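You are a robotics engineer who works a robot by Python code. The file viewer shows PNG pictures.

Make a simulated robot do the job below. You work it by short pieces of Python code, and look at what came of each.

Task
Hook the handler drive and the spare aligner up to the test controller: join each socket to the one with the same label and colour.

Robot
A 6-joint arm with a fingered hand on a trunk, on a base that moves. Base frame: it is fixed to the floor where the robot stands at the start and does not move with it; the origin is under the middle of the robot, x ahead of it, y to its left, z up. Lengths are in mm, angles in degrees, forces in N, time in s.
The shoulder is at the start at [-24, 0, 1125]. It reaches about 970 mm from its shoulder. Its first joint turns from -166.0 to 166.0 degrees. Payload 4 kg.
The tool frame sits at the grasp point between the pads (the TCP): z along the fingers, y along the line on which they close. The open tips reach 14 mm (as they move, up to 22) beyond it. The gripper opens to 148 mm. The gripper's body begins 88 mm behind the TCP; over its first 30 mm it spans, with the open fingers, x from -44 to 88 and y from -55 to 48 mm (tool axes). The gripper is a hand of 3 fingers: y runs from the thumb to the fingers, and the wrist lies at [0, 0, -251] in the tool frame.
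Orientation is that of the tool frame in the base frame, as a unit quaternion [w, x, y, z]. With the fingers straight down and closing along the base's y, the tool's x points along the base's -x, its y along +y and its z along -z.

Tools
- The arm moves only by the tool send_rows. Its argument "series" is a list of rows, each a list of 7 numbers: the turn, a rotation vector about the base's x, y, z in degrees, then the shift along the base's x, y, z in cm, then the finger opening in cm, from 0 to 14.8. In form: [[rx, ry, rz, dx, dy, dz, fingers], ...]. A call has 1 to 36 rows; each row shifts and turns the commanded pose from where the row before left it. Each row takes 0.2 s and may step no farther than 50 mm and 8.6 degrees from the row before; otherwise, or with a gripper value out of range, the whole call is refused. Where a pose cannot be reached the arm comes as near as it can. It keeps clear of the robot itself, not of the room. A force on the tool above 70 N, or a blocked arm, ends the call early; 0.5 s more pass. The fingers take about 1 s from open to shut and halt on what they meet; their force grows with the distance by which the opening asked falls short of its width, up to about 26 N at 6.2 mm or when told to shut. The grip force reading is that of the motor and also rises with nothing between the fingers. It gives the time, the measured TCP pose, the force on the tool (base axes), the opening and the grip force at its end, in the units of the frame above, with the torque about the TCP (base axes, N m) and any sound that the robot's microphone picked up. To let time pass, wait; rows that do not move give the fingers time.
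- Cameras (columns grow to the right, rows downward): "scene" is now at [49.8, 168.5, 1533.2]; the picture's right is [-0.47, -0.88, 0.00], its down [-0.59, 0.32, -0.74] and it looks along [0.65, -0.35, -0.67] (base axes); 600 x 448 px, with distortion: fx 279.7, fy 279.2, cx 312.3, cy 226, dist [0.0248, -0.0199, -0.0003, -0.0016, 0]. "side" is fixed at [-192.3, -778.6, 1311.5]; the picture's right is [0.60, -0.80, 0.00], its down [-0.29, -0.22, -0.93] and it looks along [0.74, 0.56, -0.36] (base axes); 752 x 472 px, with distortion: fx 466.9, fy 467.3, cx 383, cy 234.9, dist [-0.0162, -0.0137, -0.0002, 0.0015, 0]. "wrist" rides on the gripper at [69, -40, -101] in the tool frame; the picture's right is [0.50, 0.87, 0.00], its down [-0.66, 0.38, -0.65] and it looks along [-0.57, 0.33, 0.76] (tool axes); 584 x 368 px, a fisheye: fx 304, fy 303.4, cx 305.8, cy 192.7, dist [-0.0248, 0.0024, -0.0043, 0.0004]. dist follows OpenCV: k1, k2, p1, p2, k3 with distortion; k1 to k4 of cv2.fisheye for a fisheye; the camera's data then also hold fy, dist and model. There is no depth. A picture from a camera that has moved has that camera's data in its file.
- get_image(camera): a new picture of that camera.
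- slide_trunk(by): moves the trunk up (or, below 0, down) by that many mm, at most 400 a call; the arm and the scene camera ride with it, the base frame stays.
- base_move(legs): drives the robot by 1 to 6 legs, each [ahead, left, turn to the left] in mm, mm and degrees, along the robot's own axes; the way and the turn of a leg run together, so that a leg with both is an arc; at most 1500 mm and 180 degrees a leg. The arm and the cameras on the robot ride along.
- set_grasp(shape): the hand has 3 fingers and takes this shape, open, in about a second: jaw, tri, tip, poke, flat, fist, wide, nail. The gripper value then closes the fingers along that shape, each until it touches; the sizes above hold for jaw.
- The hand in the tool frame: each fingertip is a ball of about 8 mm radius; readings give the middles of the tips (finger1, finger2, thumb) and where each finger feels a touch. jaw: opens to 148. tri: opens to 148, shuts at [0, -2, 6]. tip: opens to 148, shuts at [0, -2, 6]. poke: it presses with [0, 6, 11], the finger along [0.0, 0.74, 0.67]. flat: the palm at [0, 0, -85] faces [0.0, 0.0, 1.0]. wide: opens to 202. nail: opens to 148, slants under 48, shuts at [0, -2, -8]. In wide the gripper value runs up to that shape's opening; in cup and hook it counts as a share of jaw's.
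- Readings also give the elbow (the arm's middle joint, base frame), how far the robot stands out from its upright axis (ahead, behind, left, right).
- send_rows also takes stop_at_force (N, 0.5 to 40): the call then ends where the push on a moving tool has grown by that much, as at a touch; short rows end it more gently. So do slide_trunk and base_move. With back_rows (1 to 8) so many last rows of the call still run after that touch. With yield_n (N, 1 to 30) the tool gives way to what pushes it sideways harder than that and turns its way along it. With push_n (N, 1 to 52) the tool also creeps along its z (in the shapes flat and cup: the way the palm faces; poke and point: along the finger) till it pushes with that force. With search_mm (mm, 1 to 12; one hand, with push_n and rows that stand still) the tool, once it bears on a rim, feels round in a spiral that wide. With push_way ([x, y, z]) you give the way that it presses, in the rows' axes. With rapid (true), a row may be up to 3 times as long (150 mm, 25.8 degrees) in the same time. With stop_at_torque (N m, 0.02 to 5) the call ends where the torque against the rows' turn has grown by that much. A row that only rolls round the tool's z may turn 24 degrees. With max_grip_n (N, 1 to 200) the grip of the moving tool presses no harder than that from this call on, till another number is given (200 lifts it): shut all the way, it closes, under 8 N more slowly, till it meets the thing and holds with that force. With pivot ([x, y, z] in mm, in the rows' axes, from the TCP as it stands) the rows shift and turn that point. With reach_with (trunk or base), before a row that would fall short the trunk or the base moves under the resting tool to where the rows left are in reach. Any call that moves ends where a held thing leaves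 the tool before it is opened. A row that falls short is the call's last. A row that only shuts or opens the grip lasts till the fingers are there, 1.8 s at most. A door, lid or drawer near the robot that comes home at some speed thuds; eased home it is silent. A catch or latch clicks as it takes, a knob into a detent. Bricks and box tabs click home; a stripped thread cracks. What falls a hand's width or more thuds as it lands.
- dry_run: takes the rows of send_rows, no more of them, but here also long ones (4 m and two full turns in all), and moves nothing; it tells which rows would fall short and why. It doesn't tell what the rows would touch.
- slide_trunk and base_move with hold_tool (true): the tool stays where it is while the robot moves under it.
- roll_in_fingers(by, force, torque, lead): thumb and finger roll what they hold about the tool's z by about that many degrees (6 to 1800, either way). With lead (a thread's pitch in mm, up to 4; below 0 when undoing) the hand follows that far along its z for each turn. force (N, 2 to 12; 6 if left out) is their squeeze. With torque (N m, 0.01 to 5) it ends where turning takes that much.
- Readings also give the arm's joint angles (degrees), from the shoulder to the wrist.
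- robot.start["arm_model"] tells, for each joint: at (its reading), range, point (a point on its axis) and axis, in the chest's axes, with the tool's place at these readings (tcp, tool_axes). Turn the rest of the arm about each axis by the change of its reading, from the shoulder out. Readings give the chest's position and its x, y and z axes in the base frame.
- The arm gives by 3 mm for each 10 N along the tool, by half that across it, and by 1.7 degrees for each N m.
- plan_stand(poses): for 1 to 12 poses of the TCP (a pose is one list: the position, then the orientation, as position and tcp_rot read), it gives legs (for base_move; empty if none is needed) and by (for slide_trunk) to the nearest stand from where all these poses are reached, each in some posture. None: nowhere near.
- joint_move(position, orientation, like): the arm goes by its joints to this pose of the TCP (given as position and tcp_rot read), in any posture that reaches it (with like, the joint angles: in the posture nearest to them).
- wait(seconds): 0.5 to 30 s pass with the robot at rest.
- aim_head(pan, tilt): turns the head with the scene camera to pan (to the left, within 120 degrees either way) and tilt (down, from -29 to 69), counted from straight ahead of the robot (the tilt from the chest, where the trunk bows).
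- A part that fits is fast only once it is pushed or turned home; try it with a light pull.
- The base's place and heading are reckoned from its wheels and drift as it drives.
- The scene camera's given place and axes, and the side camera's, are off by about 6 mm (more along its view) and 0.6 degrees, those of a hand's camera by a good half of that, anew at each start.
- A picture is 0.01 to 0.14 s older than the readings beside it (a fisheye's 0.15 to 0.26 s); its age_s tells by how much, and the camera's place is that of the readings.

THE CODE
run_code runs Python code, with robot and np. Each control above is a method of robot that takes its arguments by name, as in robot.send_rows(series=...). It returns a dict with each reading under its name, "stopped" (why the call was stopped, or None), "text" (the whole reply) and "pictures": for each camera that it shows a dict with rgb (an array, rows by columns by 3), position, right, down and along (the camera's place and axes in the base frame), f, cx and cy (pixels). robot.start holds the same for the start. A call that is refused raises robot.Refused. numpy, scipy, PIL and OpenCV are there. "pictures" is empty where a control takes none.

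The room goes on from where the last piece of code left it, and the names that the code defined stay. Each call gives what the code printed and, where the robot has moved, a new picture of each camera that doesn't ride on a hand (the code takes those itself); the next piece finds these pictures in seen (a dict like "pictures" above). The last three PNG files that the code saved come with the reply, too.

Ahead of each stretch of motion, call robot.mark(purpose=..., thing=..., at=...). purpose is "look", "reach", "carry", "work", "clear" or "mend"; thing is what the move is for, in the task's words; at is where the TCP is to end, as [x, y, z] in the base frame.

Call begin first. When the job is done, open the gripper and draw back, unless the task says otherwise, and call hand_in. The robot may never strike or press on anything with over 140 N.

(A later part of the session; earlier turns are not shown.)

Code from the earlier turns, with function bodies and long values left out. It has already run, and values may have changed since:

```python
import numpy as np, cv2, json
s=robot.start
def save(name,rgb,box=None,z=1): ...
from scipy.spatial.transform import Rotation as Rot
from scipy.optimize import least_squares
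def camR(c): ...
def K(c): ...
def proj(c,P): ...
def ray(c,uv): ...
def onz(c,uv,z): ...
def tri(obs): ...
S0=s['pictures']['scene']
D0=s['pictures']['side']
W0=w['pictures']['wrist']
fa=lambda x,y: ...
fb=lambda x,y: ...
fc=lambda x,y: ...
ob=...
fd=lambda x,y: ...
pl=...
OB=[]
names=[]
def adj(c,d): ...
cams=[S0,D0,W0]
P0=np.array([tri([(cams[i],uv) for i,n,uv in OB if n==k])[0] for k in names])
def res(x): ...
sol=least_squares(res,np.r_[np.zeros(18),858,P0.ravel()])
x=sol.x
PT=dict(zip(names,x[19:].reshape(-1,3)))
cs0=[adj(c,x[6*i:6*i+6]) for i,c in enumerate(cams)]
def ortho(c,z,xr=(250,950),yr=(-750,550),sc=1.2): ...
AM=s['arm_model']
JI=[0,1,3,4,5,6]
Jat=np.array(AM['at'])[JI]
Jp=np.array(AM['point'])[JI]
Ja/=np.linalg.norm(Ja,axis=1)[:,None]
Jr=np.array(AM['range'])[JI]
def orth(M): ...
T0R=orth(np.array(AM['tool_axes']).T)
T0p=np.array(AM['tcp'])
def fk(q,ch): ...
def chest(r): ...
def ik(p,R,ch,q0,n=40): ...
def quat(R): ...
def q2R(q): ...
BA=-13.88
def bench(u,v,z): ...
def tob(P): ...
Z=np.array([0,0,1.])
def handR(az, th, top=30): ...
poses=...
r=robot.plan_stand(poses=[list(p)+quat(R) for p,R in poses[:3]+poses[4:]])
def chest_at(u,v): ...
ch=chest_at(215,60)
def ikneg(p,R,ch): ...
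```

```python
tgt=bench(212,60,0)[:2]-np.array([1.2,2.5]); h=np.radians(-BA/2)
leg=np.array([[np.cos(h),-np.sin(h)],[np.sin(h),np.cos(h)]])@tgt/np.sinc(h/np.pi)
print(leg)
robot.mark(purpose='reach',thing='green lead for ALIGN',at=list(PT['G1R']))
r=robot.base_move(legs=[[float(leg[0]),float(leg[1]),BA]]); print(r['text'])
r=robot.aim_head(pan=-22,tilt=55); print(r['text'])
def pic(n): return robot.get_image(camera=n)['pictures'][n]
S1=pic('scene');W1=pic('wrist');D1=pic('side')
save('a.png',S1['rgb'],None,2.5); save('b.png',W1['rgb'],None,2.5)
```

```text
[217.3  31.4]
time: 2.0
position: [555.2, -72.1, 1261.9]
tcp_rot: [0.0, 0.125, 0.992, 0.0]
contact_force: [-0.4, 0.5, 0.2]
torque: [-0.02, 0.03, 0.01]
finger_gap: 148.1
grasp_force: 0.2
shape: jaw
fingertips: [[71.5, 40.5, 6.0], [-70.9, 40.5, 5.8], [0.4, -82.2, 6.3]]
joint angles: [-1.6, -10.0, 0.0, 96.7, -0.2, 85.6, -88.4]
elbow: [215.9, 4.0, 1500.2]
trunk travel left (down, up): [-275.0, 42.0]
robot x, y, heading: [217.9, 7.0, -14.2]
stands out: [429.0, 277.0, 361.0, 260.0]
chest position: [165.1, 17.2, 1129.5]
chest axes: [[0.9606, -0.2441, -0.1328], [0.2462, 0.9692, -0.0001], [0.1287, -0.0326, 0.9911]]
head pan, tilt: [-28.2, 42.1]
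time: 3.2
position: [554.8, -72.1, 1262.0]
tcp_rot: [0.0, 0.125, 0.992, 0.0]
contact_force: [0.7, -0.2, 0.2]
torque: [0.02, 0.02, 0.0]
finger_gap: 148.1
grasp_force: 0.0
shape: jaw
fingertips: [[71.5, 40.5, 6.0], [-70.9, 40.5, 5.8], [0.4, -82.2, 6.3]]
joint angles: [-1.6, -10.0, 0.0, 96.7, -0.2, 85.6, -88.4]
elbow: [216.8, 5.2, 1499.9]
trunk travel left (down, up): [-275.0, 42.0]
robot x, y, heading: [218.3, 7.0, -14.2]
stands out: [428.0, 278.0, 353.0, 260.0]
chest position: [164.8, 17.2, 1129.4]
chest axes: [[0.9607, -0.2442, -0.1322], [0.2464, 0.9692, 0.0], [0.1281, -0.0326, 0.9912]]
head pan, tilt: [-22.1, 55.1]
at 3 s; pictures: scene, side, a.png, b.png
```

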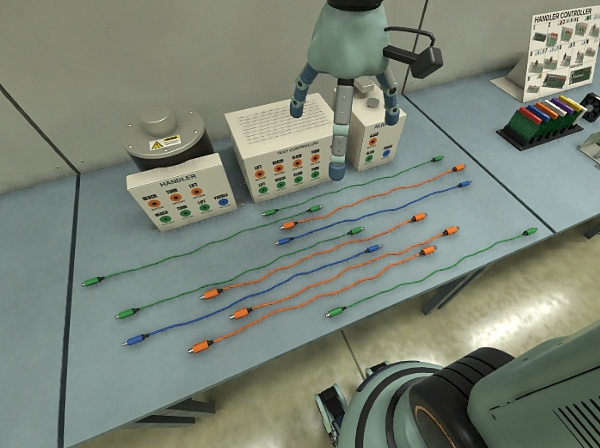

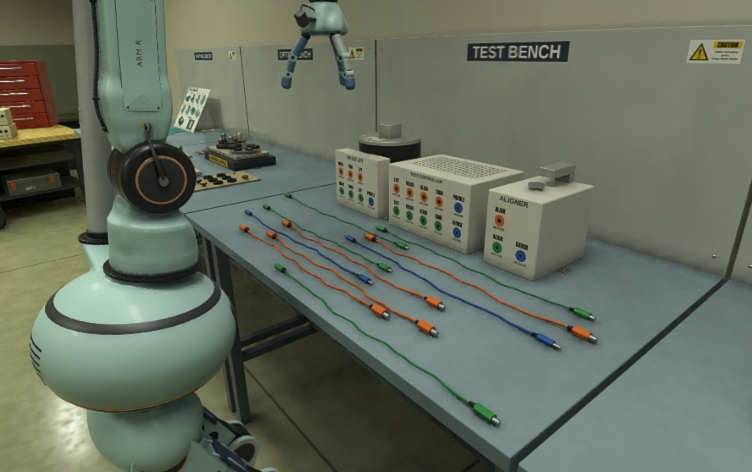

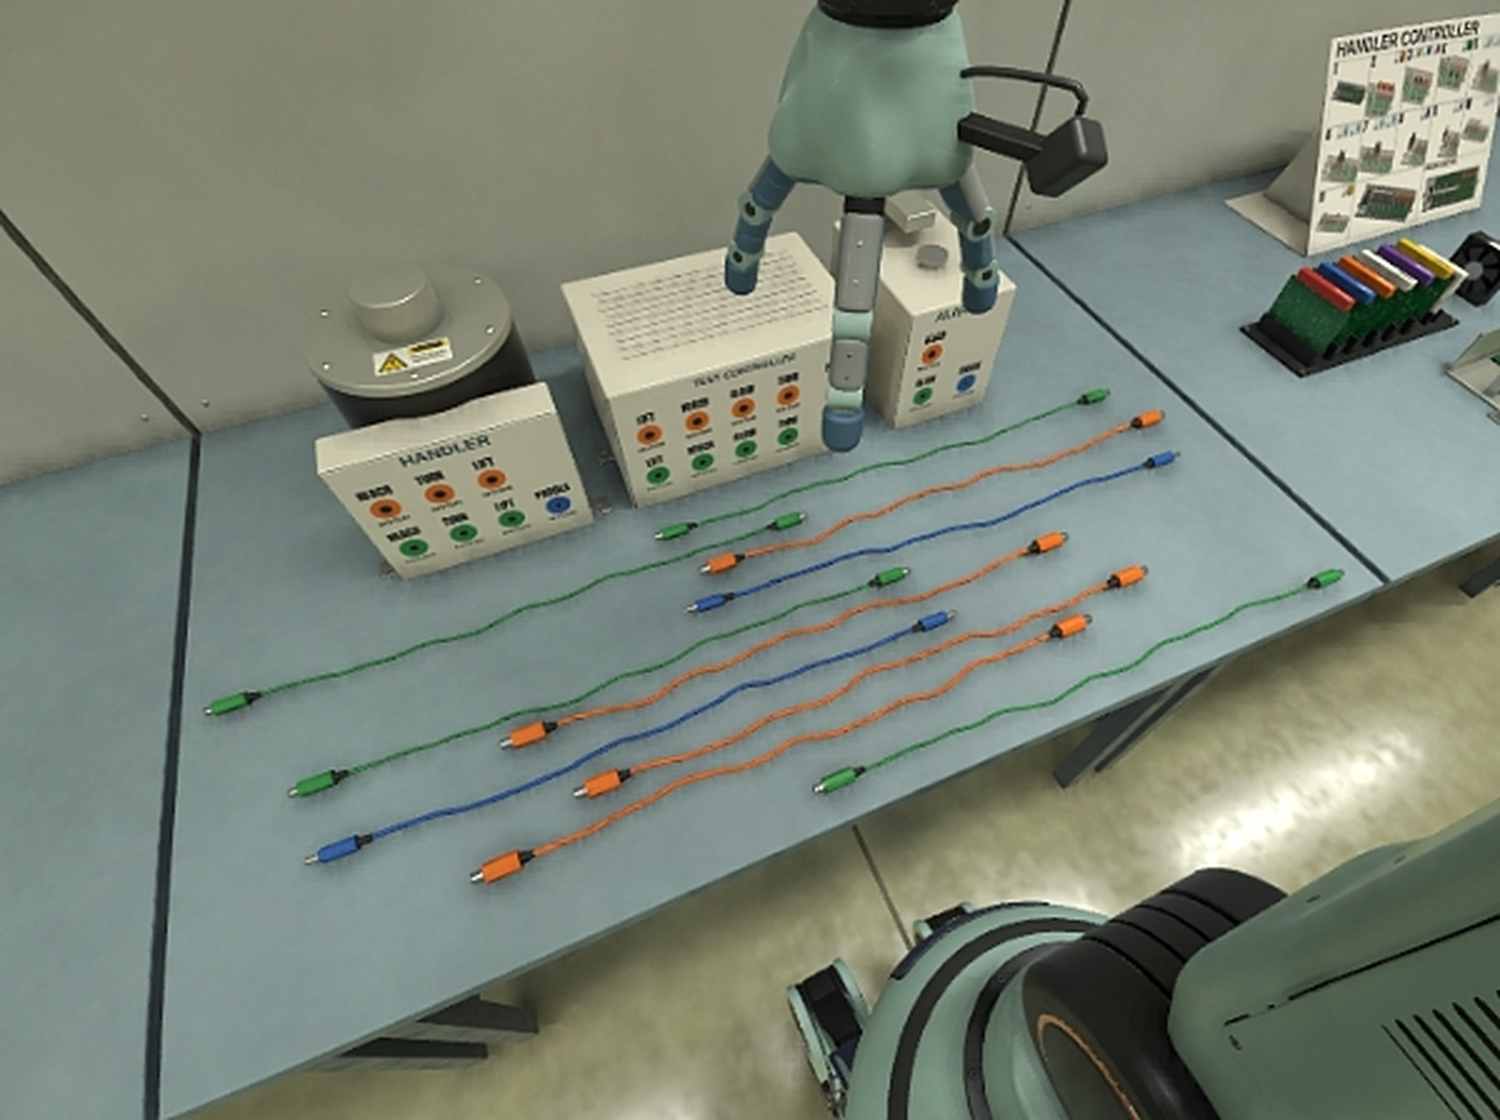

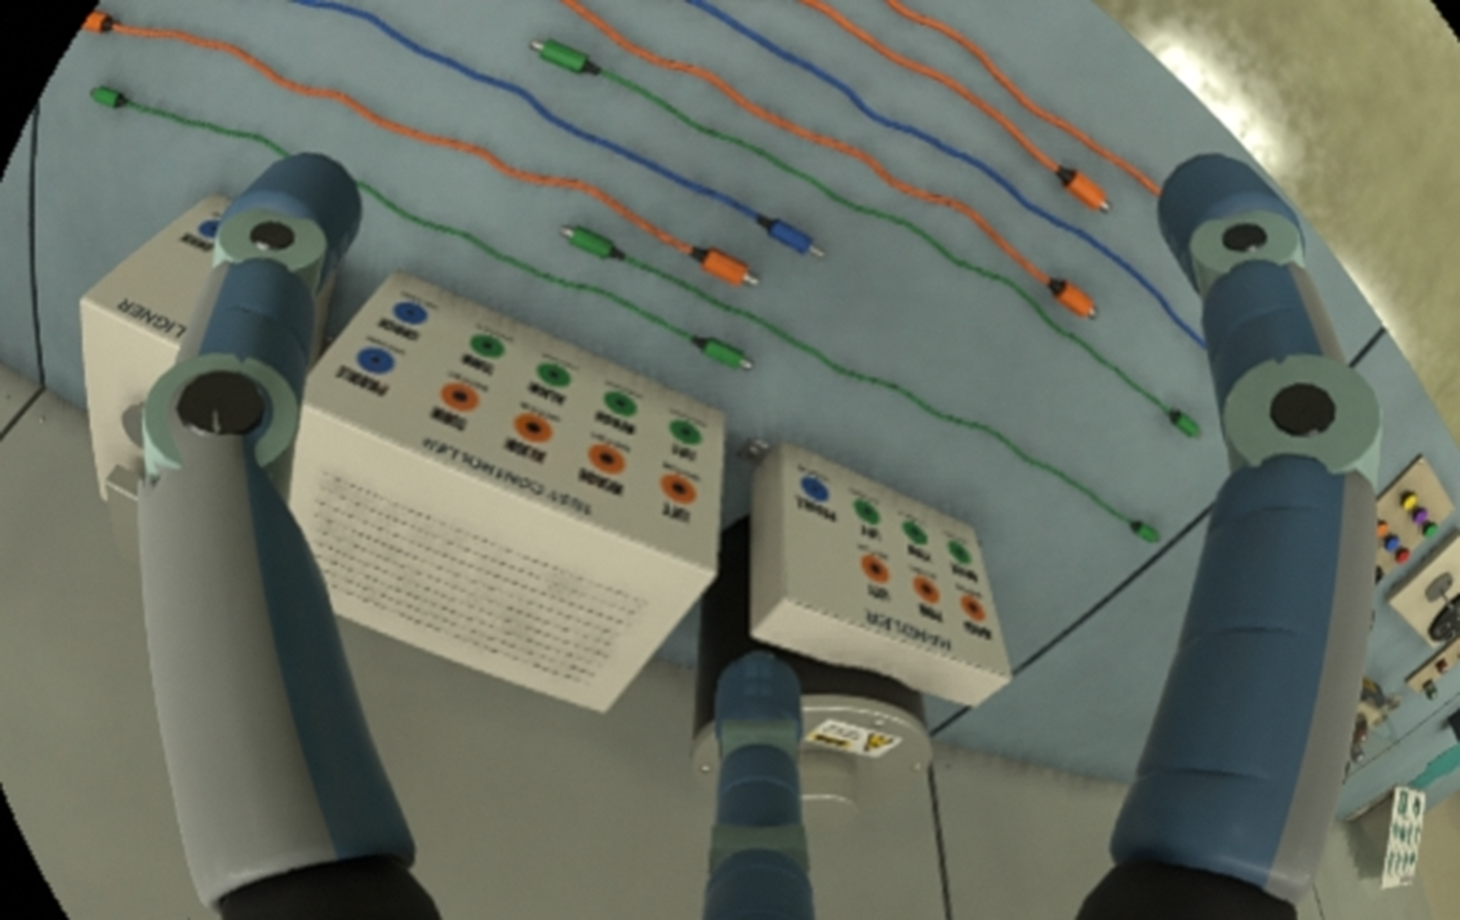

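```python
PT['C_oT']=bench(820,-17,967);PT['C_gT']=bench(820,-17,903)
SOCK=[k for k in PT if k[1]=='_']
def cmask(rgb,col):
    a=rgb.astype(np.float32); R_,G_,B_=a[...,0],a[...,1],a[...,2]; S=a.sum(-1)+30
    if col in 'oO': return np.clip(((R_-B_)/S-0.12)/0.12,0,1)*np.clip(((R_-G_)/S-0.03)/0.08,0,1)
    if col in 'gG': return np.clip(((G_-np.maximum(R_,B_))/S-0.04)/0.07,0,1)
    return np.clip(((B_-R_)/S-0.15)/0.1,0,1)*np.clip(((B_-G_)/S-0.06)/0.06,0,1)
def panel_view(c,P,half=30,sc=4):
    g=np.arange(-half,half+.01,1/sc); V,H=np.meshgrid(-g,-g)
    Q=P+V.ravel()[:,None]*bench(0,1,0)+H.ravel()[:,None]*Z
    uv=proj(c,Q).astype(np.float32)
    return cv2.remap(c['rgb'],uv[:,0].reshape(V.shape),uv[:,1].reshape(V.shape),cv2.INTER_CUBIC),V,H
def sock_blob(c,k,P=None):
    P=PT[k] if P is None else P
    im,V,H=panel_view(c,P,32,3); m=(cmask(im,k[2])>0.5).astype(np.uint8)
    cs_,_=cv2.findContours(m,cv2.RETR_EXTERNAL,cv2.CHAIN_APPROX_NONE)
    if not cs_: return None
    cn=max(cs_,key=cv2.contourArea); M=cv2.moments(cn)
    if M['m00']<50: return None
    cx,cy=M['m10']/M['m00'],M['m01']/M['m00']; rad=np.sqrt(M['m00']/np.pi)/3
    rr=np.hypot(cn[:,0,0]-cx,cn[:,0,1]-cy)/3
    Q=P+(32-cx/3)*bench(0,1,0)+(32-cy/3)*Z
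    return proj(c,Q)[0],(32-cx/3,32-cy/3),rad,rr.std()
def toolof(r): return np.array(r['position']),q2R(r['tcp_rot'])
def wadj(c,d):
    # d: mount error in the camera's own axes
    M=camR(c); o=dict(c); o['position']=c['position']+M.T@d[:3]
    M2=Rot.from_rotvec(np.radians(d[3:6])).as_matrix().T@M
    o['right'],o['down'],o['along']=M2; return o
for nm,c in(('W0',W0),('W1',W1),('S1',S1),('D',cs0[1])):
    print(nm)
    for k in SOCK:
        b=sock_blob(c,k)
        if b: print('  ',k,np.round(b[1],1),round(b[2],1),round(b[3],1),end=';')
    print()
ch=chest(r); qn=np.array(r['joint angles'])[JI]
Rg=handR(-80,50); pg=PT['G1R']+np.array([0,0,130])-Rg[:,2]*20
q1,e=ikneg(pg,Rg,ch); print(q1,e)
for t in np.linspace(0,1,11):
    P,Rm,pts,ax=fk(qn+(q1-qn)*t,ch); print(tob(P),tob(pts[4]),Rm[:,2])
print('wall',tob(onz(cs0[1],[(725,279),(600,239)],853)))
```

```text
W0
   H_oR [-9.9 -1.6] 12.9 0.3;   H_oT [-8.6 -1.9] 12.9 0.2;   H_oL [-8.7 -1.4] 12.9 0.3;   H_gR [-9.9 -1.9] 12.8 0.3;   H_gT [-9.5 -1.5] 12.6 0.3;   H_gL [-9.2 -1.6] 12.8 0.3;   H_bP [-8.5 -2. ] 9.8 0.5;   C_oL [-8.1 -1.1] 13.2 0.2;   C_oR [-7.8 -1.4] 13.4 0.2;   C_oA [-8.  -1.7] 13.2 0.3;   C_gL [-8.3 -1.6] 13.1 0.2;   C_gR [-8.5 -2. ] 13.2 0.2;   C_gA [-8.1 -1.5] 13.1 0.2;   A_o [-8.7 -0.6] 13.2 0.2;   A_g [-8.9 -0.9] 13.1 0.1;   A_bC [-9.4 -1.3] 9.7 0.3;   C_gT [-1.9 -4.1] 7.4 1.6;
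W1
   H_oR [-7.7  1.9] 12.7 0.5;   H_oT [-6.5  1.4] 12.8 0.3;   H_oL [-6.   0.7] 13.1 0.4;   H_gR [-7.5  0.7] 12.5 0.5;   H_gT [-7.4  1.5] 12.4 0.5;   H_gL [-6.3  1. ] 12.7 0.3;   H_bP [-4.9 -0. ] 9.5 0.8;   C_oL [-4.6  0.6] 13.4 0.2;   C_oR [-4.4  0.3] 13.5 0.2;   C_oA [-4.6 -0.4] 13.6 0.2;   C_bP [-5.5  0.1] 10.6 0.4;   C_gL [-4.8  0.5] 13.0 0.3;   C_gR [-5.  -0.8] 13.2 0.2;   C_gA [-4.5  0.1] 13.1 0.2;   C_bC [-5.5 -0.8] 10.2 0.4;   A_bC [-10.1   1.7] 6.5 1.1;   C_oT [-4.6  0.7] 13.5 0.2;   C_gT [-5.1 -1. ] 13.1 0.2;
S1
   H_oR [12.5  3.7] 13.2 0.3;   H_oT [12.7  3.4] 13.2 0.2;   H_oL [12.   3.7] 13.2 0.2;   H_gR [12.8  2.3] 13.7 0.3;   H_gT [12.6  3.3] 13.6 0.2;   H_gL [12.2  3.7] 13.5 0.2;   H_bP [12.2  3.3] 10.9 0.4;   C_oL [12.3  5. ] 13.2 0.2;   C_oR [12.5  5.4] 13.3 0.2;   C_oA [12.6  5. ] 13.2 0.3;   C_gL [12.9  4.8] 13.7 0.3;   C_gR [12.3  4.6] 13.6 0.2;   C_gA [13.6  5.9] 13.4 0.3;   A_o [15.1  7.3] 12.8 0.4;   A_g [15.8  7.7] 13.1 0.3;   A_bC [16.4  7.9] 9.4 0.8;   C_oT [13.1  6. ] 13.2 0.3;   C_gT [13.   5.7] 13.2 0.3;
D
   H_oR [-1.1  0.2] 11.5 0.9;   H_oT [-0.9 -0.2] 11.5 0.5;   H_oL [-0.4  0.3] 11.9 0.5;   H_gR [-0.9 -0.5] 12.6 0.4;   H_gT [-1.4 -0.4] 13.3 0.5;   H_gL [-0.8  0.2] 13.2 0.4;   H_bP [-0.  -0.2] 8.7 0.7;   C_oL [0.  0.2] 12.5 0.3;   C_oR [-0.2  0. ] 12.7 0.3;   C_oA [0.6 0. ] 12.8 0.2;   C_bP [-0.3  0.2] 10.7 0.2;   C_gL [-0.3 -0.4] 13.4 0.3;   C_gR [-0.1 -0.4] 13.5 0.2;   C_gA [ 0.3 -0.2] 13.4 0.2;   C_bC [-0.2 -0.1] 10.6 0.4;   A_o [-0.2  0.5] 13.1 0.2;   A_g [-0.3  0.2] 13.3 0.1;   A_bC [-0.2 -0.1] 11.1 0.3;   C_oT [-0.1  0.5] 12.8 0.1;   C_gT [-0.2 -0.4] 13.3 0.2;
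[ 29.   44.4  73.7 117.1 -38.3 -22.1] 0.000212658487149723
[ 555.8   62.5 1262.5] [ 555.3   62.4 1513.1] [ 0. -0. -1.]
[ 633.7   90.2 1247.6] [ 590.9   44.4 1490.2] [ 0.2  0.1 -1. ]
[ 713.9   99.2 1243.3] [ 623.8   22.4 1464.2] [ 0.4  0.2 -0.9]
[ 791.8   82.8 1244.7] [ 653.4   -3.2 1435.1] [ 0.6  0.2 -0.8]
[ 860.7   38.3 1245.4] [ 679.1  -32.1 1403.2] [ 0.8  0.1 -0.6]
[ 912.5  -32.4 1238.7] [ 700.4  -63.9 1368.6] [ 0.9 -0.1 -0.5]
[ 939.7 -122.2 1219.3] [ 717.   -97.9 1331.7] [ 0.8 -0.3 -0.4]
[ 937.2 -220.  1184.3] [ 728.4 -133.6 1292.6] [ 0.7 -0.5 -0.4]
[ 903.8 -312.5 1133.9] [ 734.3 -170.2 1251.6] [ 0.5 -0.7 -0.5]
[ 842.9 -386.8 1071.7] [ 734.6 -207.2 1208.9] [ 0.2 -0.8 -0.5]
[ 762.7 -432.9 1003.9] [ 729.3 -243.9 1165. ] [-0.1 -0.8 -0.6]
wall [[1155.8 -571.1  853. ]
 [1174.8 -274.3  853. ]]
at 3 s; pictures: none, as the robot has not moved
```

```python
Rg=handR(-80,50); pg=PT['G1R']+bench(-40,10,190)
q1,e=ikneg(pg,Rg,ch); print(q1,e)
like=[q1[0],q1[1],0,q1[2],q1[3],q1[4],q1[5]]
r=robot.joint_move(position=[float(a) for a in pg],orientation=[float(a) for a in quat(Rg)],like=[float(a) for a in like]); print(r['text'])
W2=pic('wrist'); save('a.png',W2['rgb'],None,2.5)
```

```text
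[ 31.5  36.5  81.  118.1 -36.7 -24.9] 0.00012643257731867008
time: 6.3
position: [599.3, -598.9, 1051.2]
tcp_rot: [0.373, 0.768, -0.48, 0.199]
contact_force: [0.9, 0.1, 0.5]
torque: [-0.01, -0.02, -0.03]
finger_gap: 148.2
grasp_force: 0.0
shape: jaw
fingertips: [[71.5, 40.5, 6.0], [-70.9, 40.5, 5.8], [0.4, -82.2, 6.3]]
joint angles: [31.5, 36.5, 0.0, 80.8, 118.2, -36.7, -24.9]
elbow: [405.4, -178.3, 1372.3]
trunk travel left (down, up): [-275.0, 42.0]
robot x, y, heading: [218.3, 7.0, -14.2]
stands out: [603.0, 278.0, 353.0, 559.0]
chest position: [164.7, 17.3, 1129.4]
chest axes: [[0.9607, -0.2442, -0.1321], [0.2464, 0.9692, 0.0], [0.1281, -0.0325, 0.9912]]
head pan, tilt: [-22.1, 55.1]
at 6 s; pictures: scene, side, a.png
```

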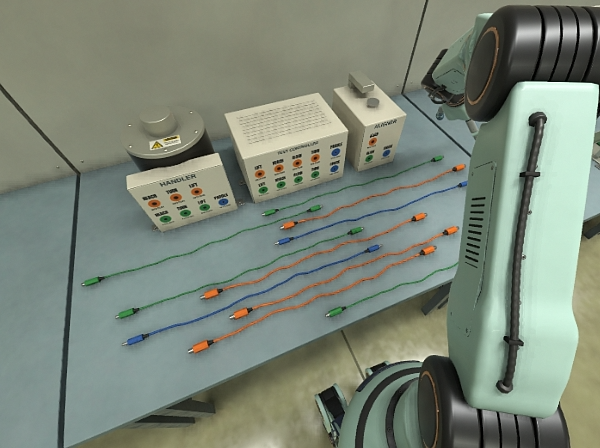

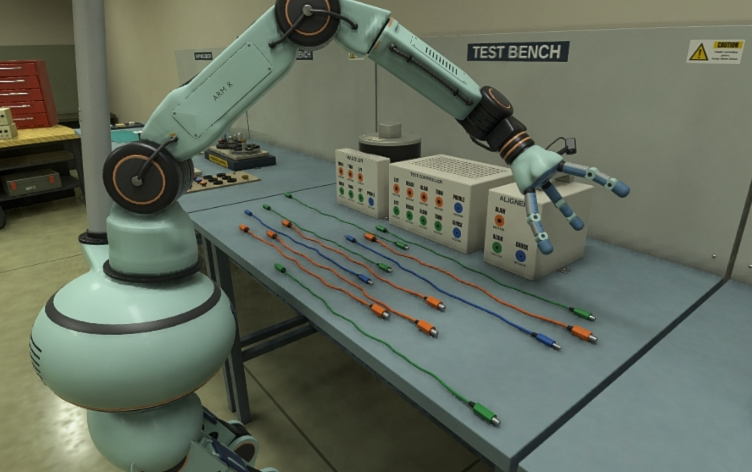

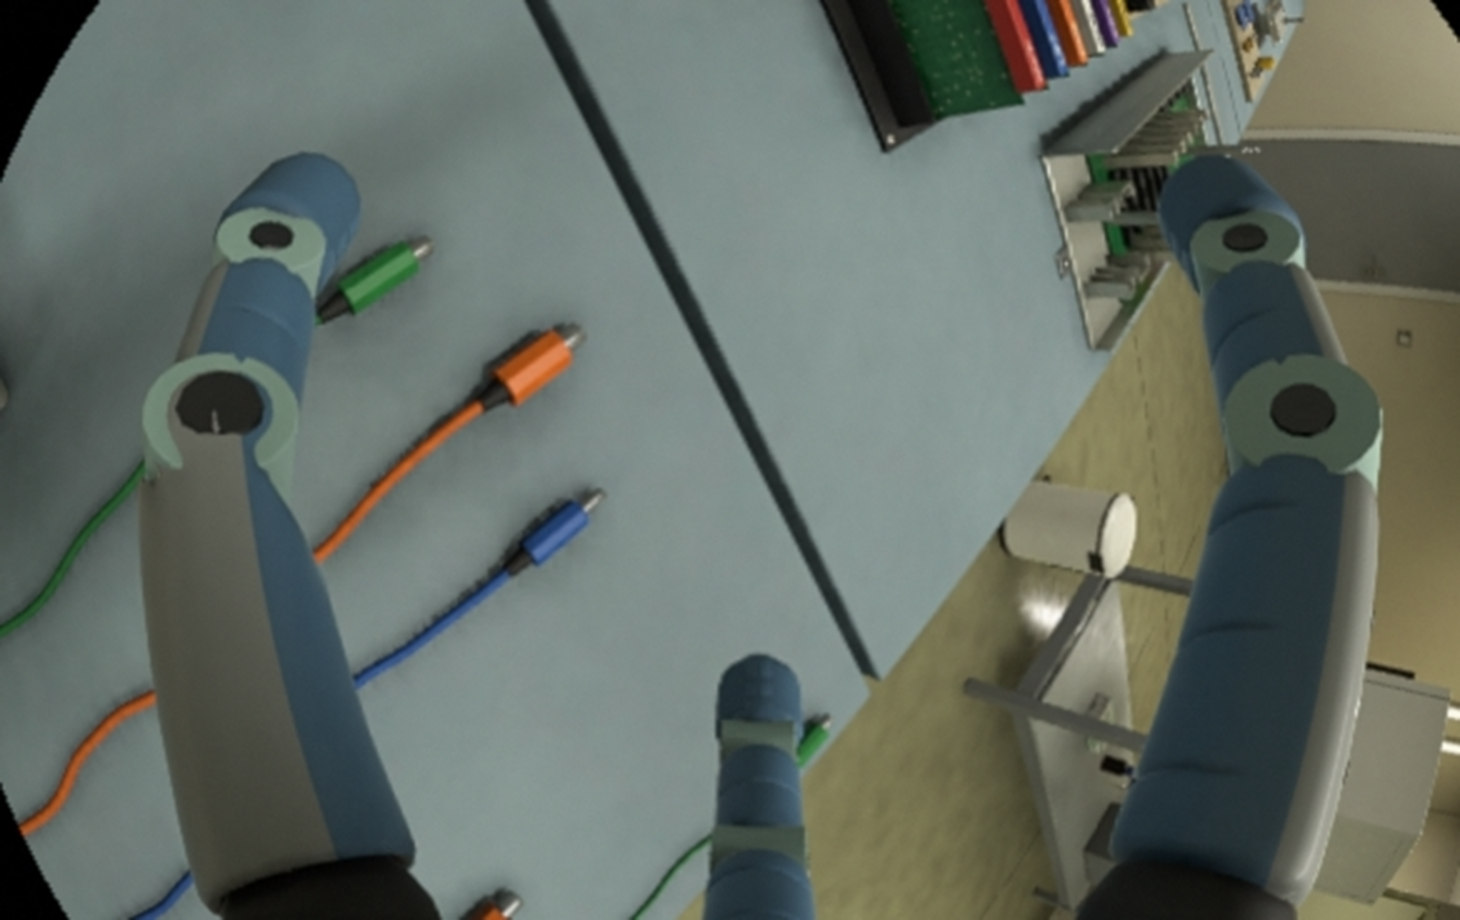

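```python
from scipy.interpolate import PchipInterpolator, CubicSpline
ST={'r':r}
def short(r):
    t={k:r[k] for k in('time','stopped','contact_force','torque','finger_gap','grasp_force','fingertips','joint angles') if k in r}
    extra=[l for l in r['text'].split('\n') if l.split(':')[0] not in('time','position','tcp_rot','contact_force','torque','finger_gap','grasp_force','shape','fingertips','joint angles','elbow','trunk travel left (down, up)','robot x, y, heading','stands out','chest position','chest axes','head pan, tilt')]
    print('TCP(bench)',tob(r['position']),t,extra)
def mkrows(wps,g0,step=40,rstep=7.5,ease=True,start=None):
    # wps: list of (position, rotation, opening in mm); smooth path through them
    p0,R0=start if start else toolof(ST['r'])
    Ps=[p0]+[np.array(a[0],float) for a in wps]; Rs=[R0]+[a[1] for a in wps]; Gs=[g0]+[a[2] for a in wps]
    rv=[Rot.from_matrix(Rs[i+1]@Rs[i].T).as_rotvec() for i in range(len(wps))]
    L=np.r_[0,np.cumsum([max(np.linalg.norm(Ps[i+1]-Ps[i])/step,np.degrees(np.linalg.norm(rv[i]))/rstep,1e-3) for i in range(len(wps))])]
    f=PchipInterpolator(L,tob(np.array(Ps)))
    n=int(np.ceil(L[-1]))+(1 if ease else 0)
    while True:
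        wt=np.ones(n)
        if ease and n>2: wt[0]=.55;wt[-1]=.45
        ts=np.cumsum(wt)/wt.sum()*L[-1]; rows=[];pp,Rp=p0,R0;poses=[]
        for t in ts:
            i=min(np.searchsorted(L,t-1e-9)-1,len(wps)-1); a=(t-L[i])/(L[i+1]-L[i])
            P=bench(*f(min(t,L[-1]))); Rm=Rot.from_rotvec(rv[i]*a).as_matrix()@Rs[i]
            rows.append([*np.degrees(Rot.from_matrix(Rm@Rp.T).as_rotvec()),*((P-pp)/10),(Gs[i]+a*(Gs[i+1]-Gs[i]))/10]); pp,Rp=P,Rm; poses.append((P,Rm))
        A=np.array(rows)
        if np.linalg.norm(A[:,:3],axis=1).max()<8.5 and np.linalg.norm(A[:,3:6],axis=1).max()<4.9: break
        n+=1
    return [[float(round(x,4)) for x in a] for a in rows],poses
def simq(poses,verbose=False):
    q=np.array(ST['r']['joint angles'])[JI]; ch=chest(ST['r']); out=[]
    for P,Rm in poses:
        q2,e=ik(P,Rm,ch,q); out.append(np.r_[q2,e,np.abs(q2-q).max()]); q=q2
    out=np.array(out)
    if verbose: print(out)
    ok=(out[:,:6]>Jr[:,0]+1).all() and (out[:,:6]<Jr[:,1]-1).all() and out[:,6].max()<1 and out[:,4].max()<-8
    if not ok: print('JOINT WARNING\n',out)
    return ok
ST['g']=148
def go(wps,step=40,rstep=7.5,ease=True,force=False,quiet=False,**kw):
    rows,poses=mkrows(wps,ST['g'],step,rstep,ease)
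    if not simq(poses) and not force: raise RuntimeError('joint check')
    for i in range(0,len(rows),36):
        r=robot.send_rows(series=rows[i:i+36],**kw); ST['r']=r
        if r['stopped']: break
    ST['g']=wps[-1][2]
    if not quiet or r['stopped']: short(r)
    return r
Pg=tri([(W2,(378/2.5,277/2.5)),(W1,(107/2.5,96/2.5))]);print(tob(Pg[0]),Pg[1],tob(onz(W2,(378/2.5,277/2.5),861)))
Rg=handR(-80,50)
r=go([(bench(757,-440,935),Rg,36)])
W3=pic('wrist'); D3=pic('side'); save('a.png',W3['rgb'],None,2.5); save('b.png',D3['rgb'],(440,130,640,350),5)
```

```text
[ 771.5 -452.7  857.8] [array([7.1, 2.2]), array([1.3, 2.6])] [[ 777.3 -446.9  861. ]]
TCP(bench) [ 755.8 -440.3  934.7] {'time': 7.8, 'stopped': None, 'contact_force': [0.3, 0.3, 0.6], 'torque': [0.0, 0.0, 0.03], 'finger_gap': 76.4, 'grasp_force': 0.1, 'fingertips': [[35.6, 21.1, 5.9], [-36.6, 21.0, 5.4], [-0.1, -50.9, 6.0]], 'joint angles': [29.4, 50.5, 0.0, 74.3, 108.7, -35.4, -12.0]} ["joints allow a turn about the tool's z of: [180.0, -160.0]"]
at 8 s; pictures: scene, side, a.png, b.png
```

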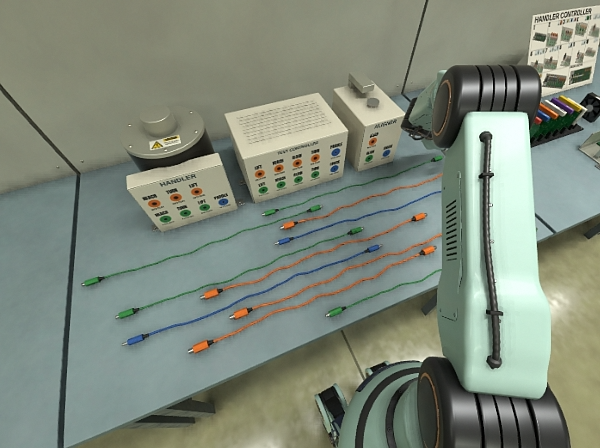

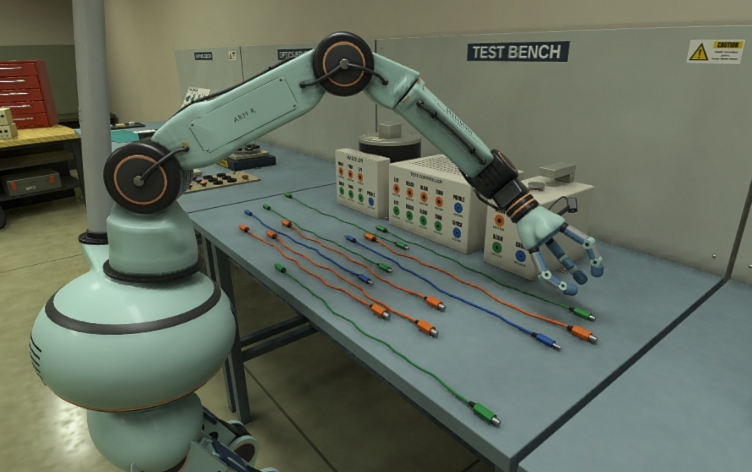

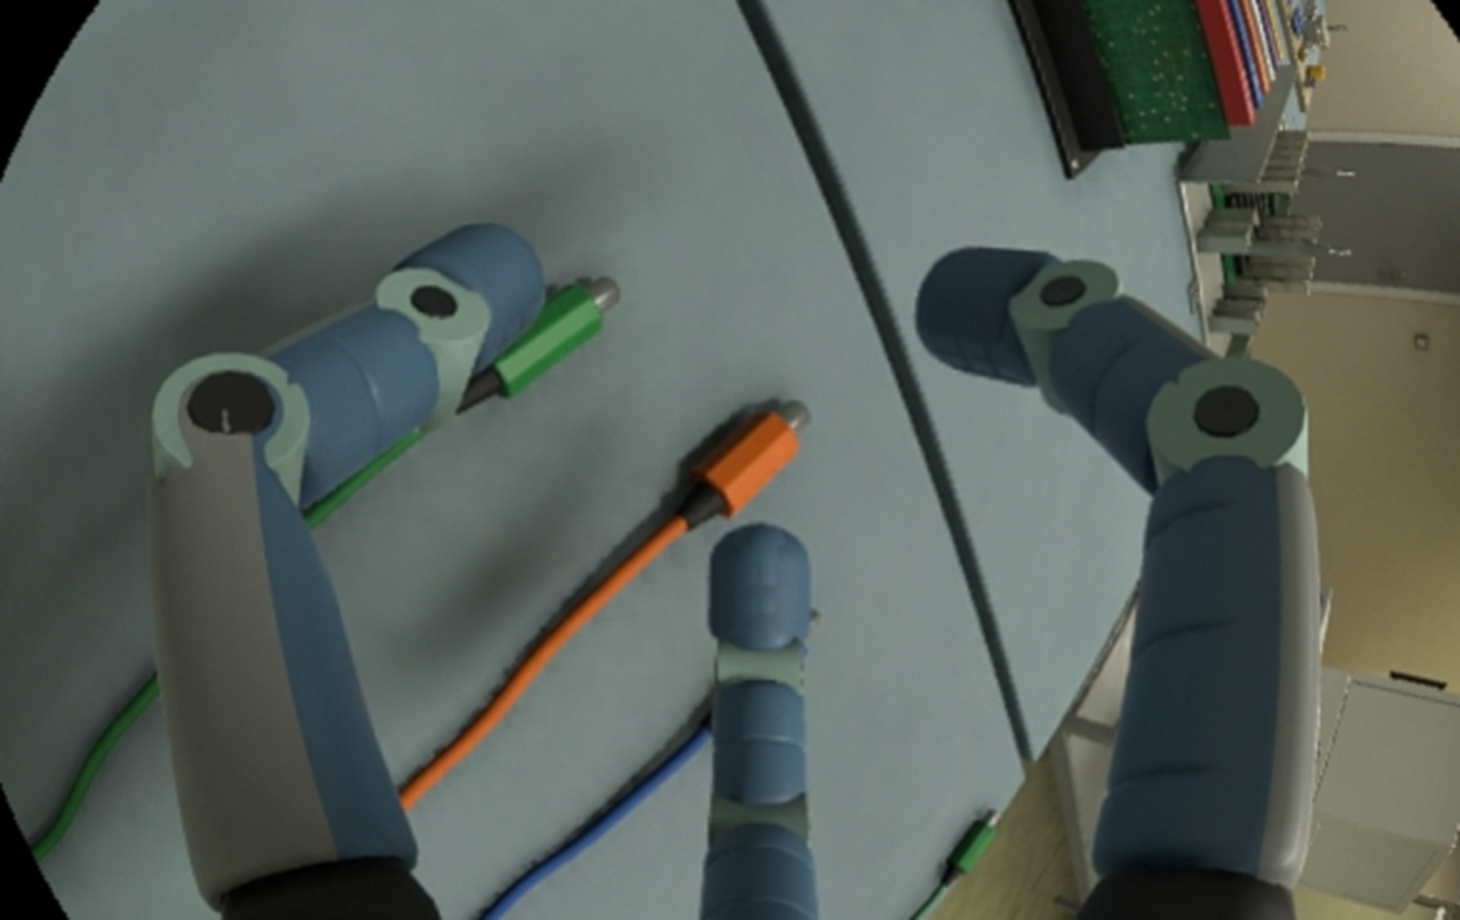

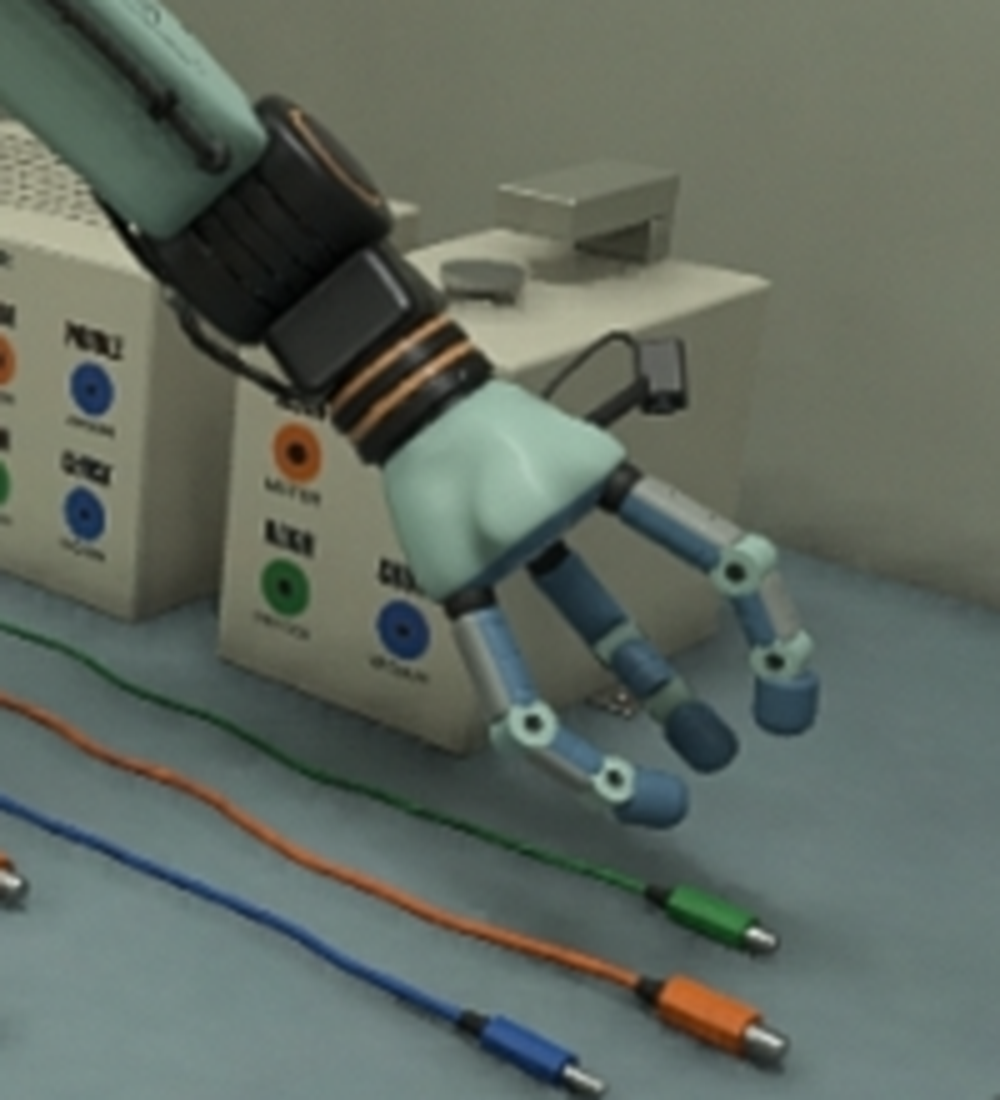

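```python
r=robot.wait(seconds=0.5); ST['r']=r; short(r)
W3=pic('wrist'); D3=pic('side'); save('a.png',W3['rgb'],None,2.5); save('b.png',D3['rgb'],(440,130,640,350),5)
```

```text
TCP(bench) [ 755.8 -440.6  934.3] {'time': 8.9, 'stopped': None, 'contact_force': [0.4, 0.0, 1.0], 'torque': [-0.01, -0.01, -0.01], 'finger_gap': 37.1, 'grasp_force': 0.1, 'fingertips': [[18.5, 10.9, 4.4], [-19.0, 11.4, 5.0], [-0.4, -25.9, 4.8]], 'joint angles': [29.4, 50.6, 0.0, 74.3, 108.6, -35.4, -11.9]} ['mean force: [-0.35, -0.15, -0.4]']
at 9 s; pictures: scene, side, a.png, b.png
```

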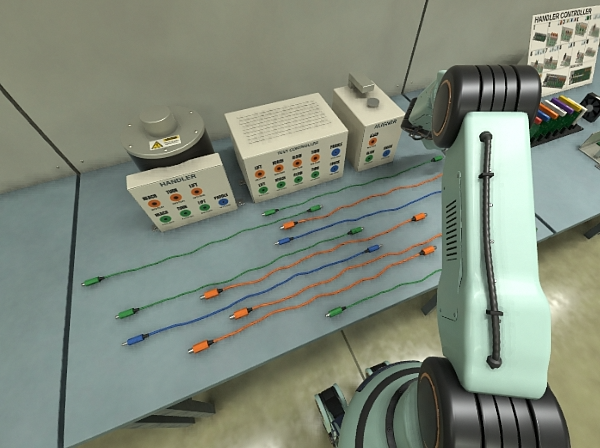

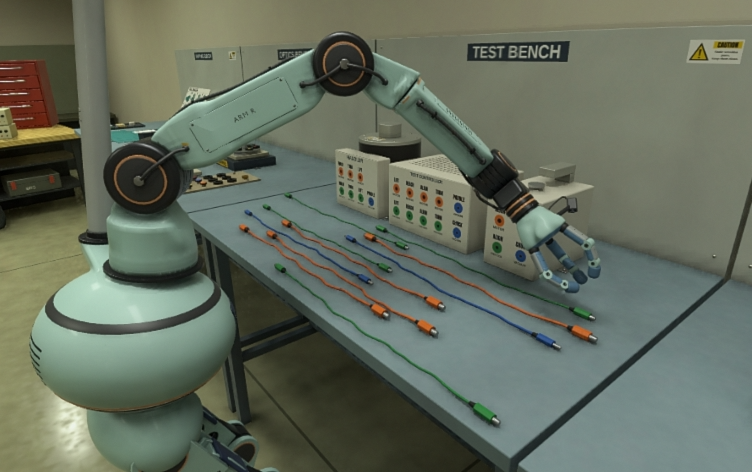

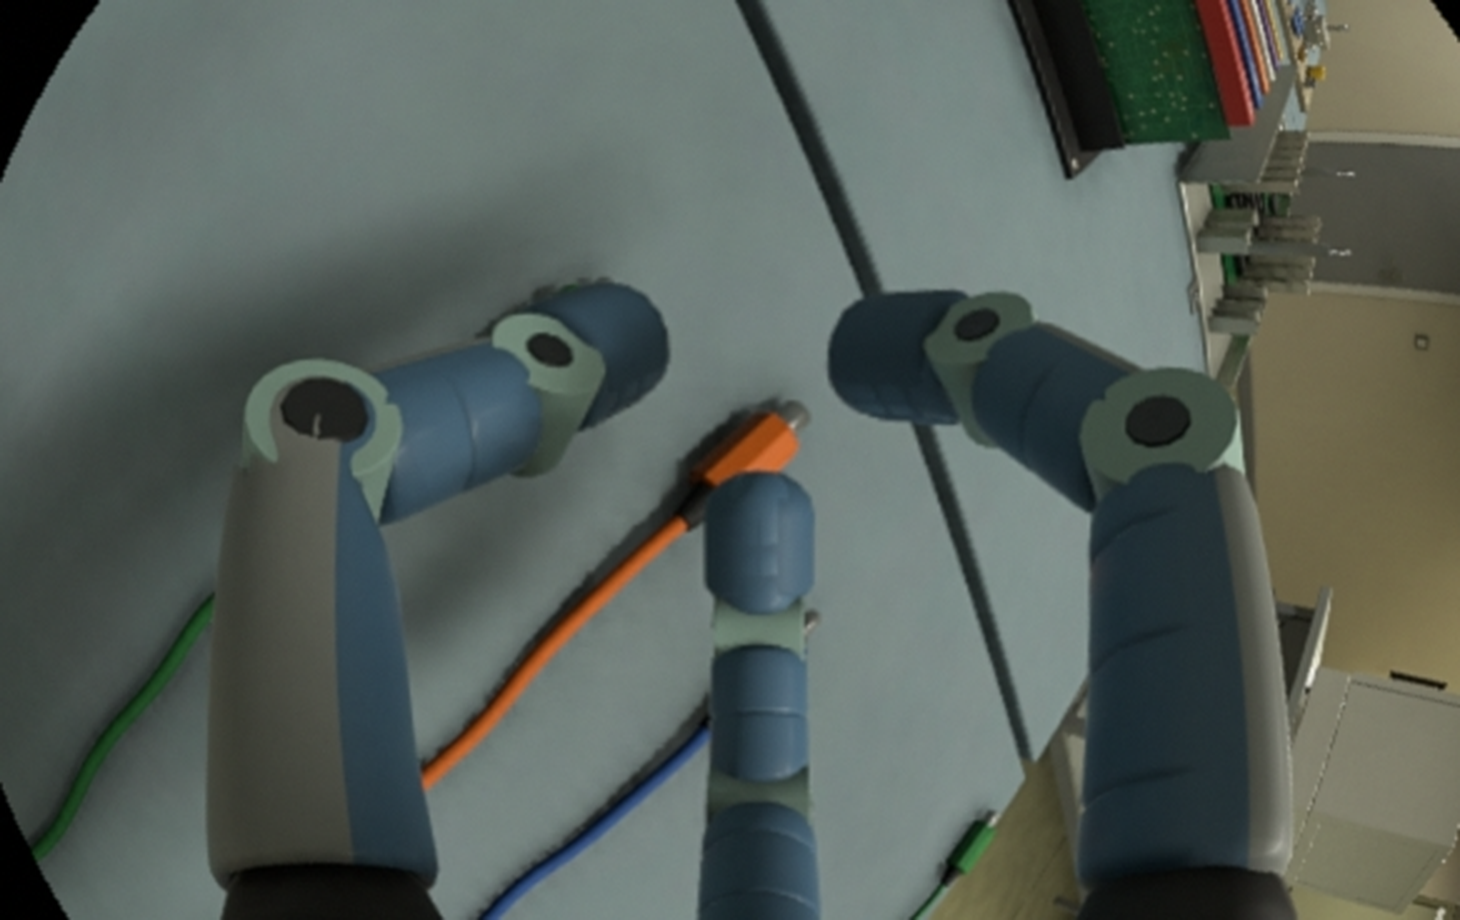

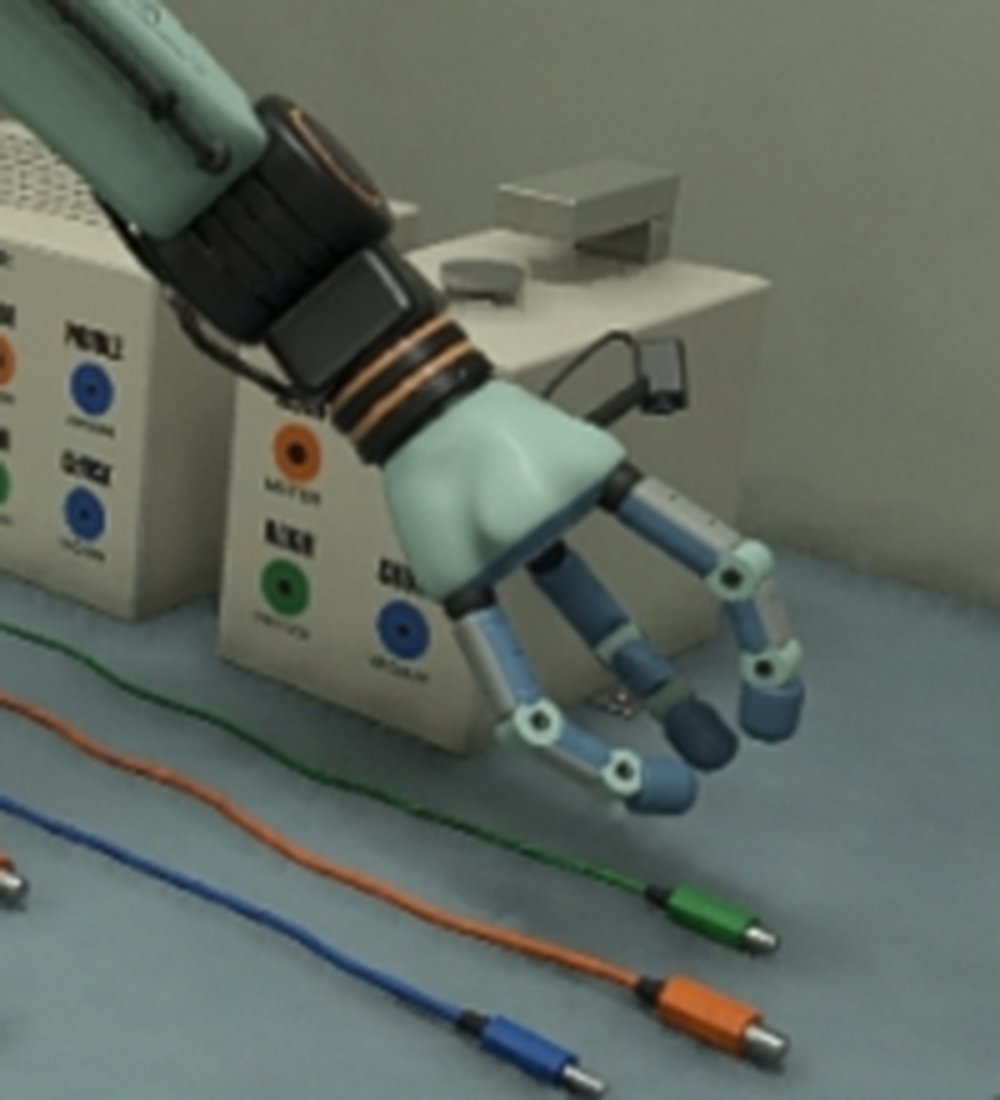

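```python
def camtool(c,r):
    p,R=toolof(r); o=dict(c); o['position']=R.T@(c['position']-p)
    for a in('right','down','along'): o[a]=R.T@c[a]
    return o
CT=camtool(W3,r); print({k:np.round(CT[k],3).tolist() for k in('position','right','down','along')})
f25=lambda x,y:np.array(((x+.5)/2.5-.5,(y+.5)/2.5-.5))
def onplane(c,uv,n,d):
    dd=ray(c,uv)[0]; n=np.array(n,float); return c['position']+dd*(d-n@c['position'])/(n@dd)
for off in(8,9,10):
  for nm,uv in(('thPIP',(323,408)),('thDIP',(549,350))):
    P=onplane(CT,f25(*uv),(1,0,0),off); print(off,nm,-P[1].round(1),P[2].round(1),end=' | ')
  for nm,uv in(('f1PIP',(1157,421)),('f1DIP',(977,325))):
    P=onplane(CT,f25(*uv),(.5,-.866,0),off); print(nm,(P@[.866,.5,0]).round(1),P[2].round(1),end=' | ')
  print()
def draw_balls(c,tips,im,z):
    for t in tips:
        t=np.array(t);v=t-c['position'];v/=np.linalg.norm(v);a=np.cross(v,[0.3,0.2,1]);a/=np.linalg.norm(a);b=np.cross(v,a)
        an=np.linspace(0,2*np.pi,40); uv=proj(c,t+8*(np.cos(an)[:,None]*a+np.sin(an)[:,None]*b))
        cv2.polylines(im,[np.round(((uv+.5)*z-.5)*16).astype(np.int32)],True,(255,255,0),1,cv2.LINE_AA,4)
im=cv2.resize(W3['rgb'],None,fx=4,fy=4,interpolation=cv2.INTER_CUBIC); draw_balls(CT,r['fingertips'],im,4)
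save('a.png',im,(600,350,1800,1150))
```

```text
{'position': [70.28, -38.526, -100.334], 'right': [0.5, 0.866, 0.001], 'down': [-0.656, 0.38, -0.652], 'along': [-0.565, 0.326, 0.758]}
8 thPIP 60.8 -37.7 | 8 thDIP 38.5 -8.5 | f1PIP 57.1 -37.9 | f1DIP 42.4 -4.4 | 
9 thPIP 60.4 -38.7 | 9 thDIP 38.5 -10.0 | f1PIP 56.9 -38.9 | f1DIP 42.4 -6.0 | 
10 thPIP 60.1 -39.7 | 10 thDIP 38.5 -11.5 | f1PIP 56.6 -39.9 | f1DIP 42.4 -7.6 |
at 9 s; pictures: a.png
```

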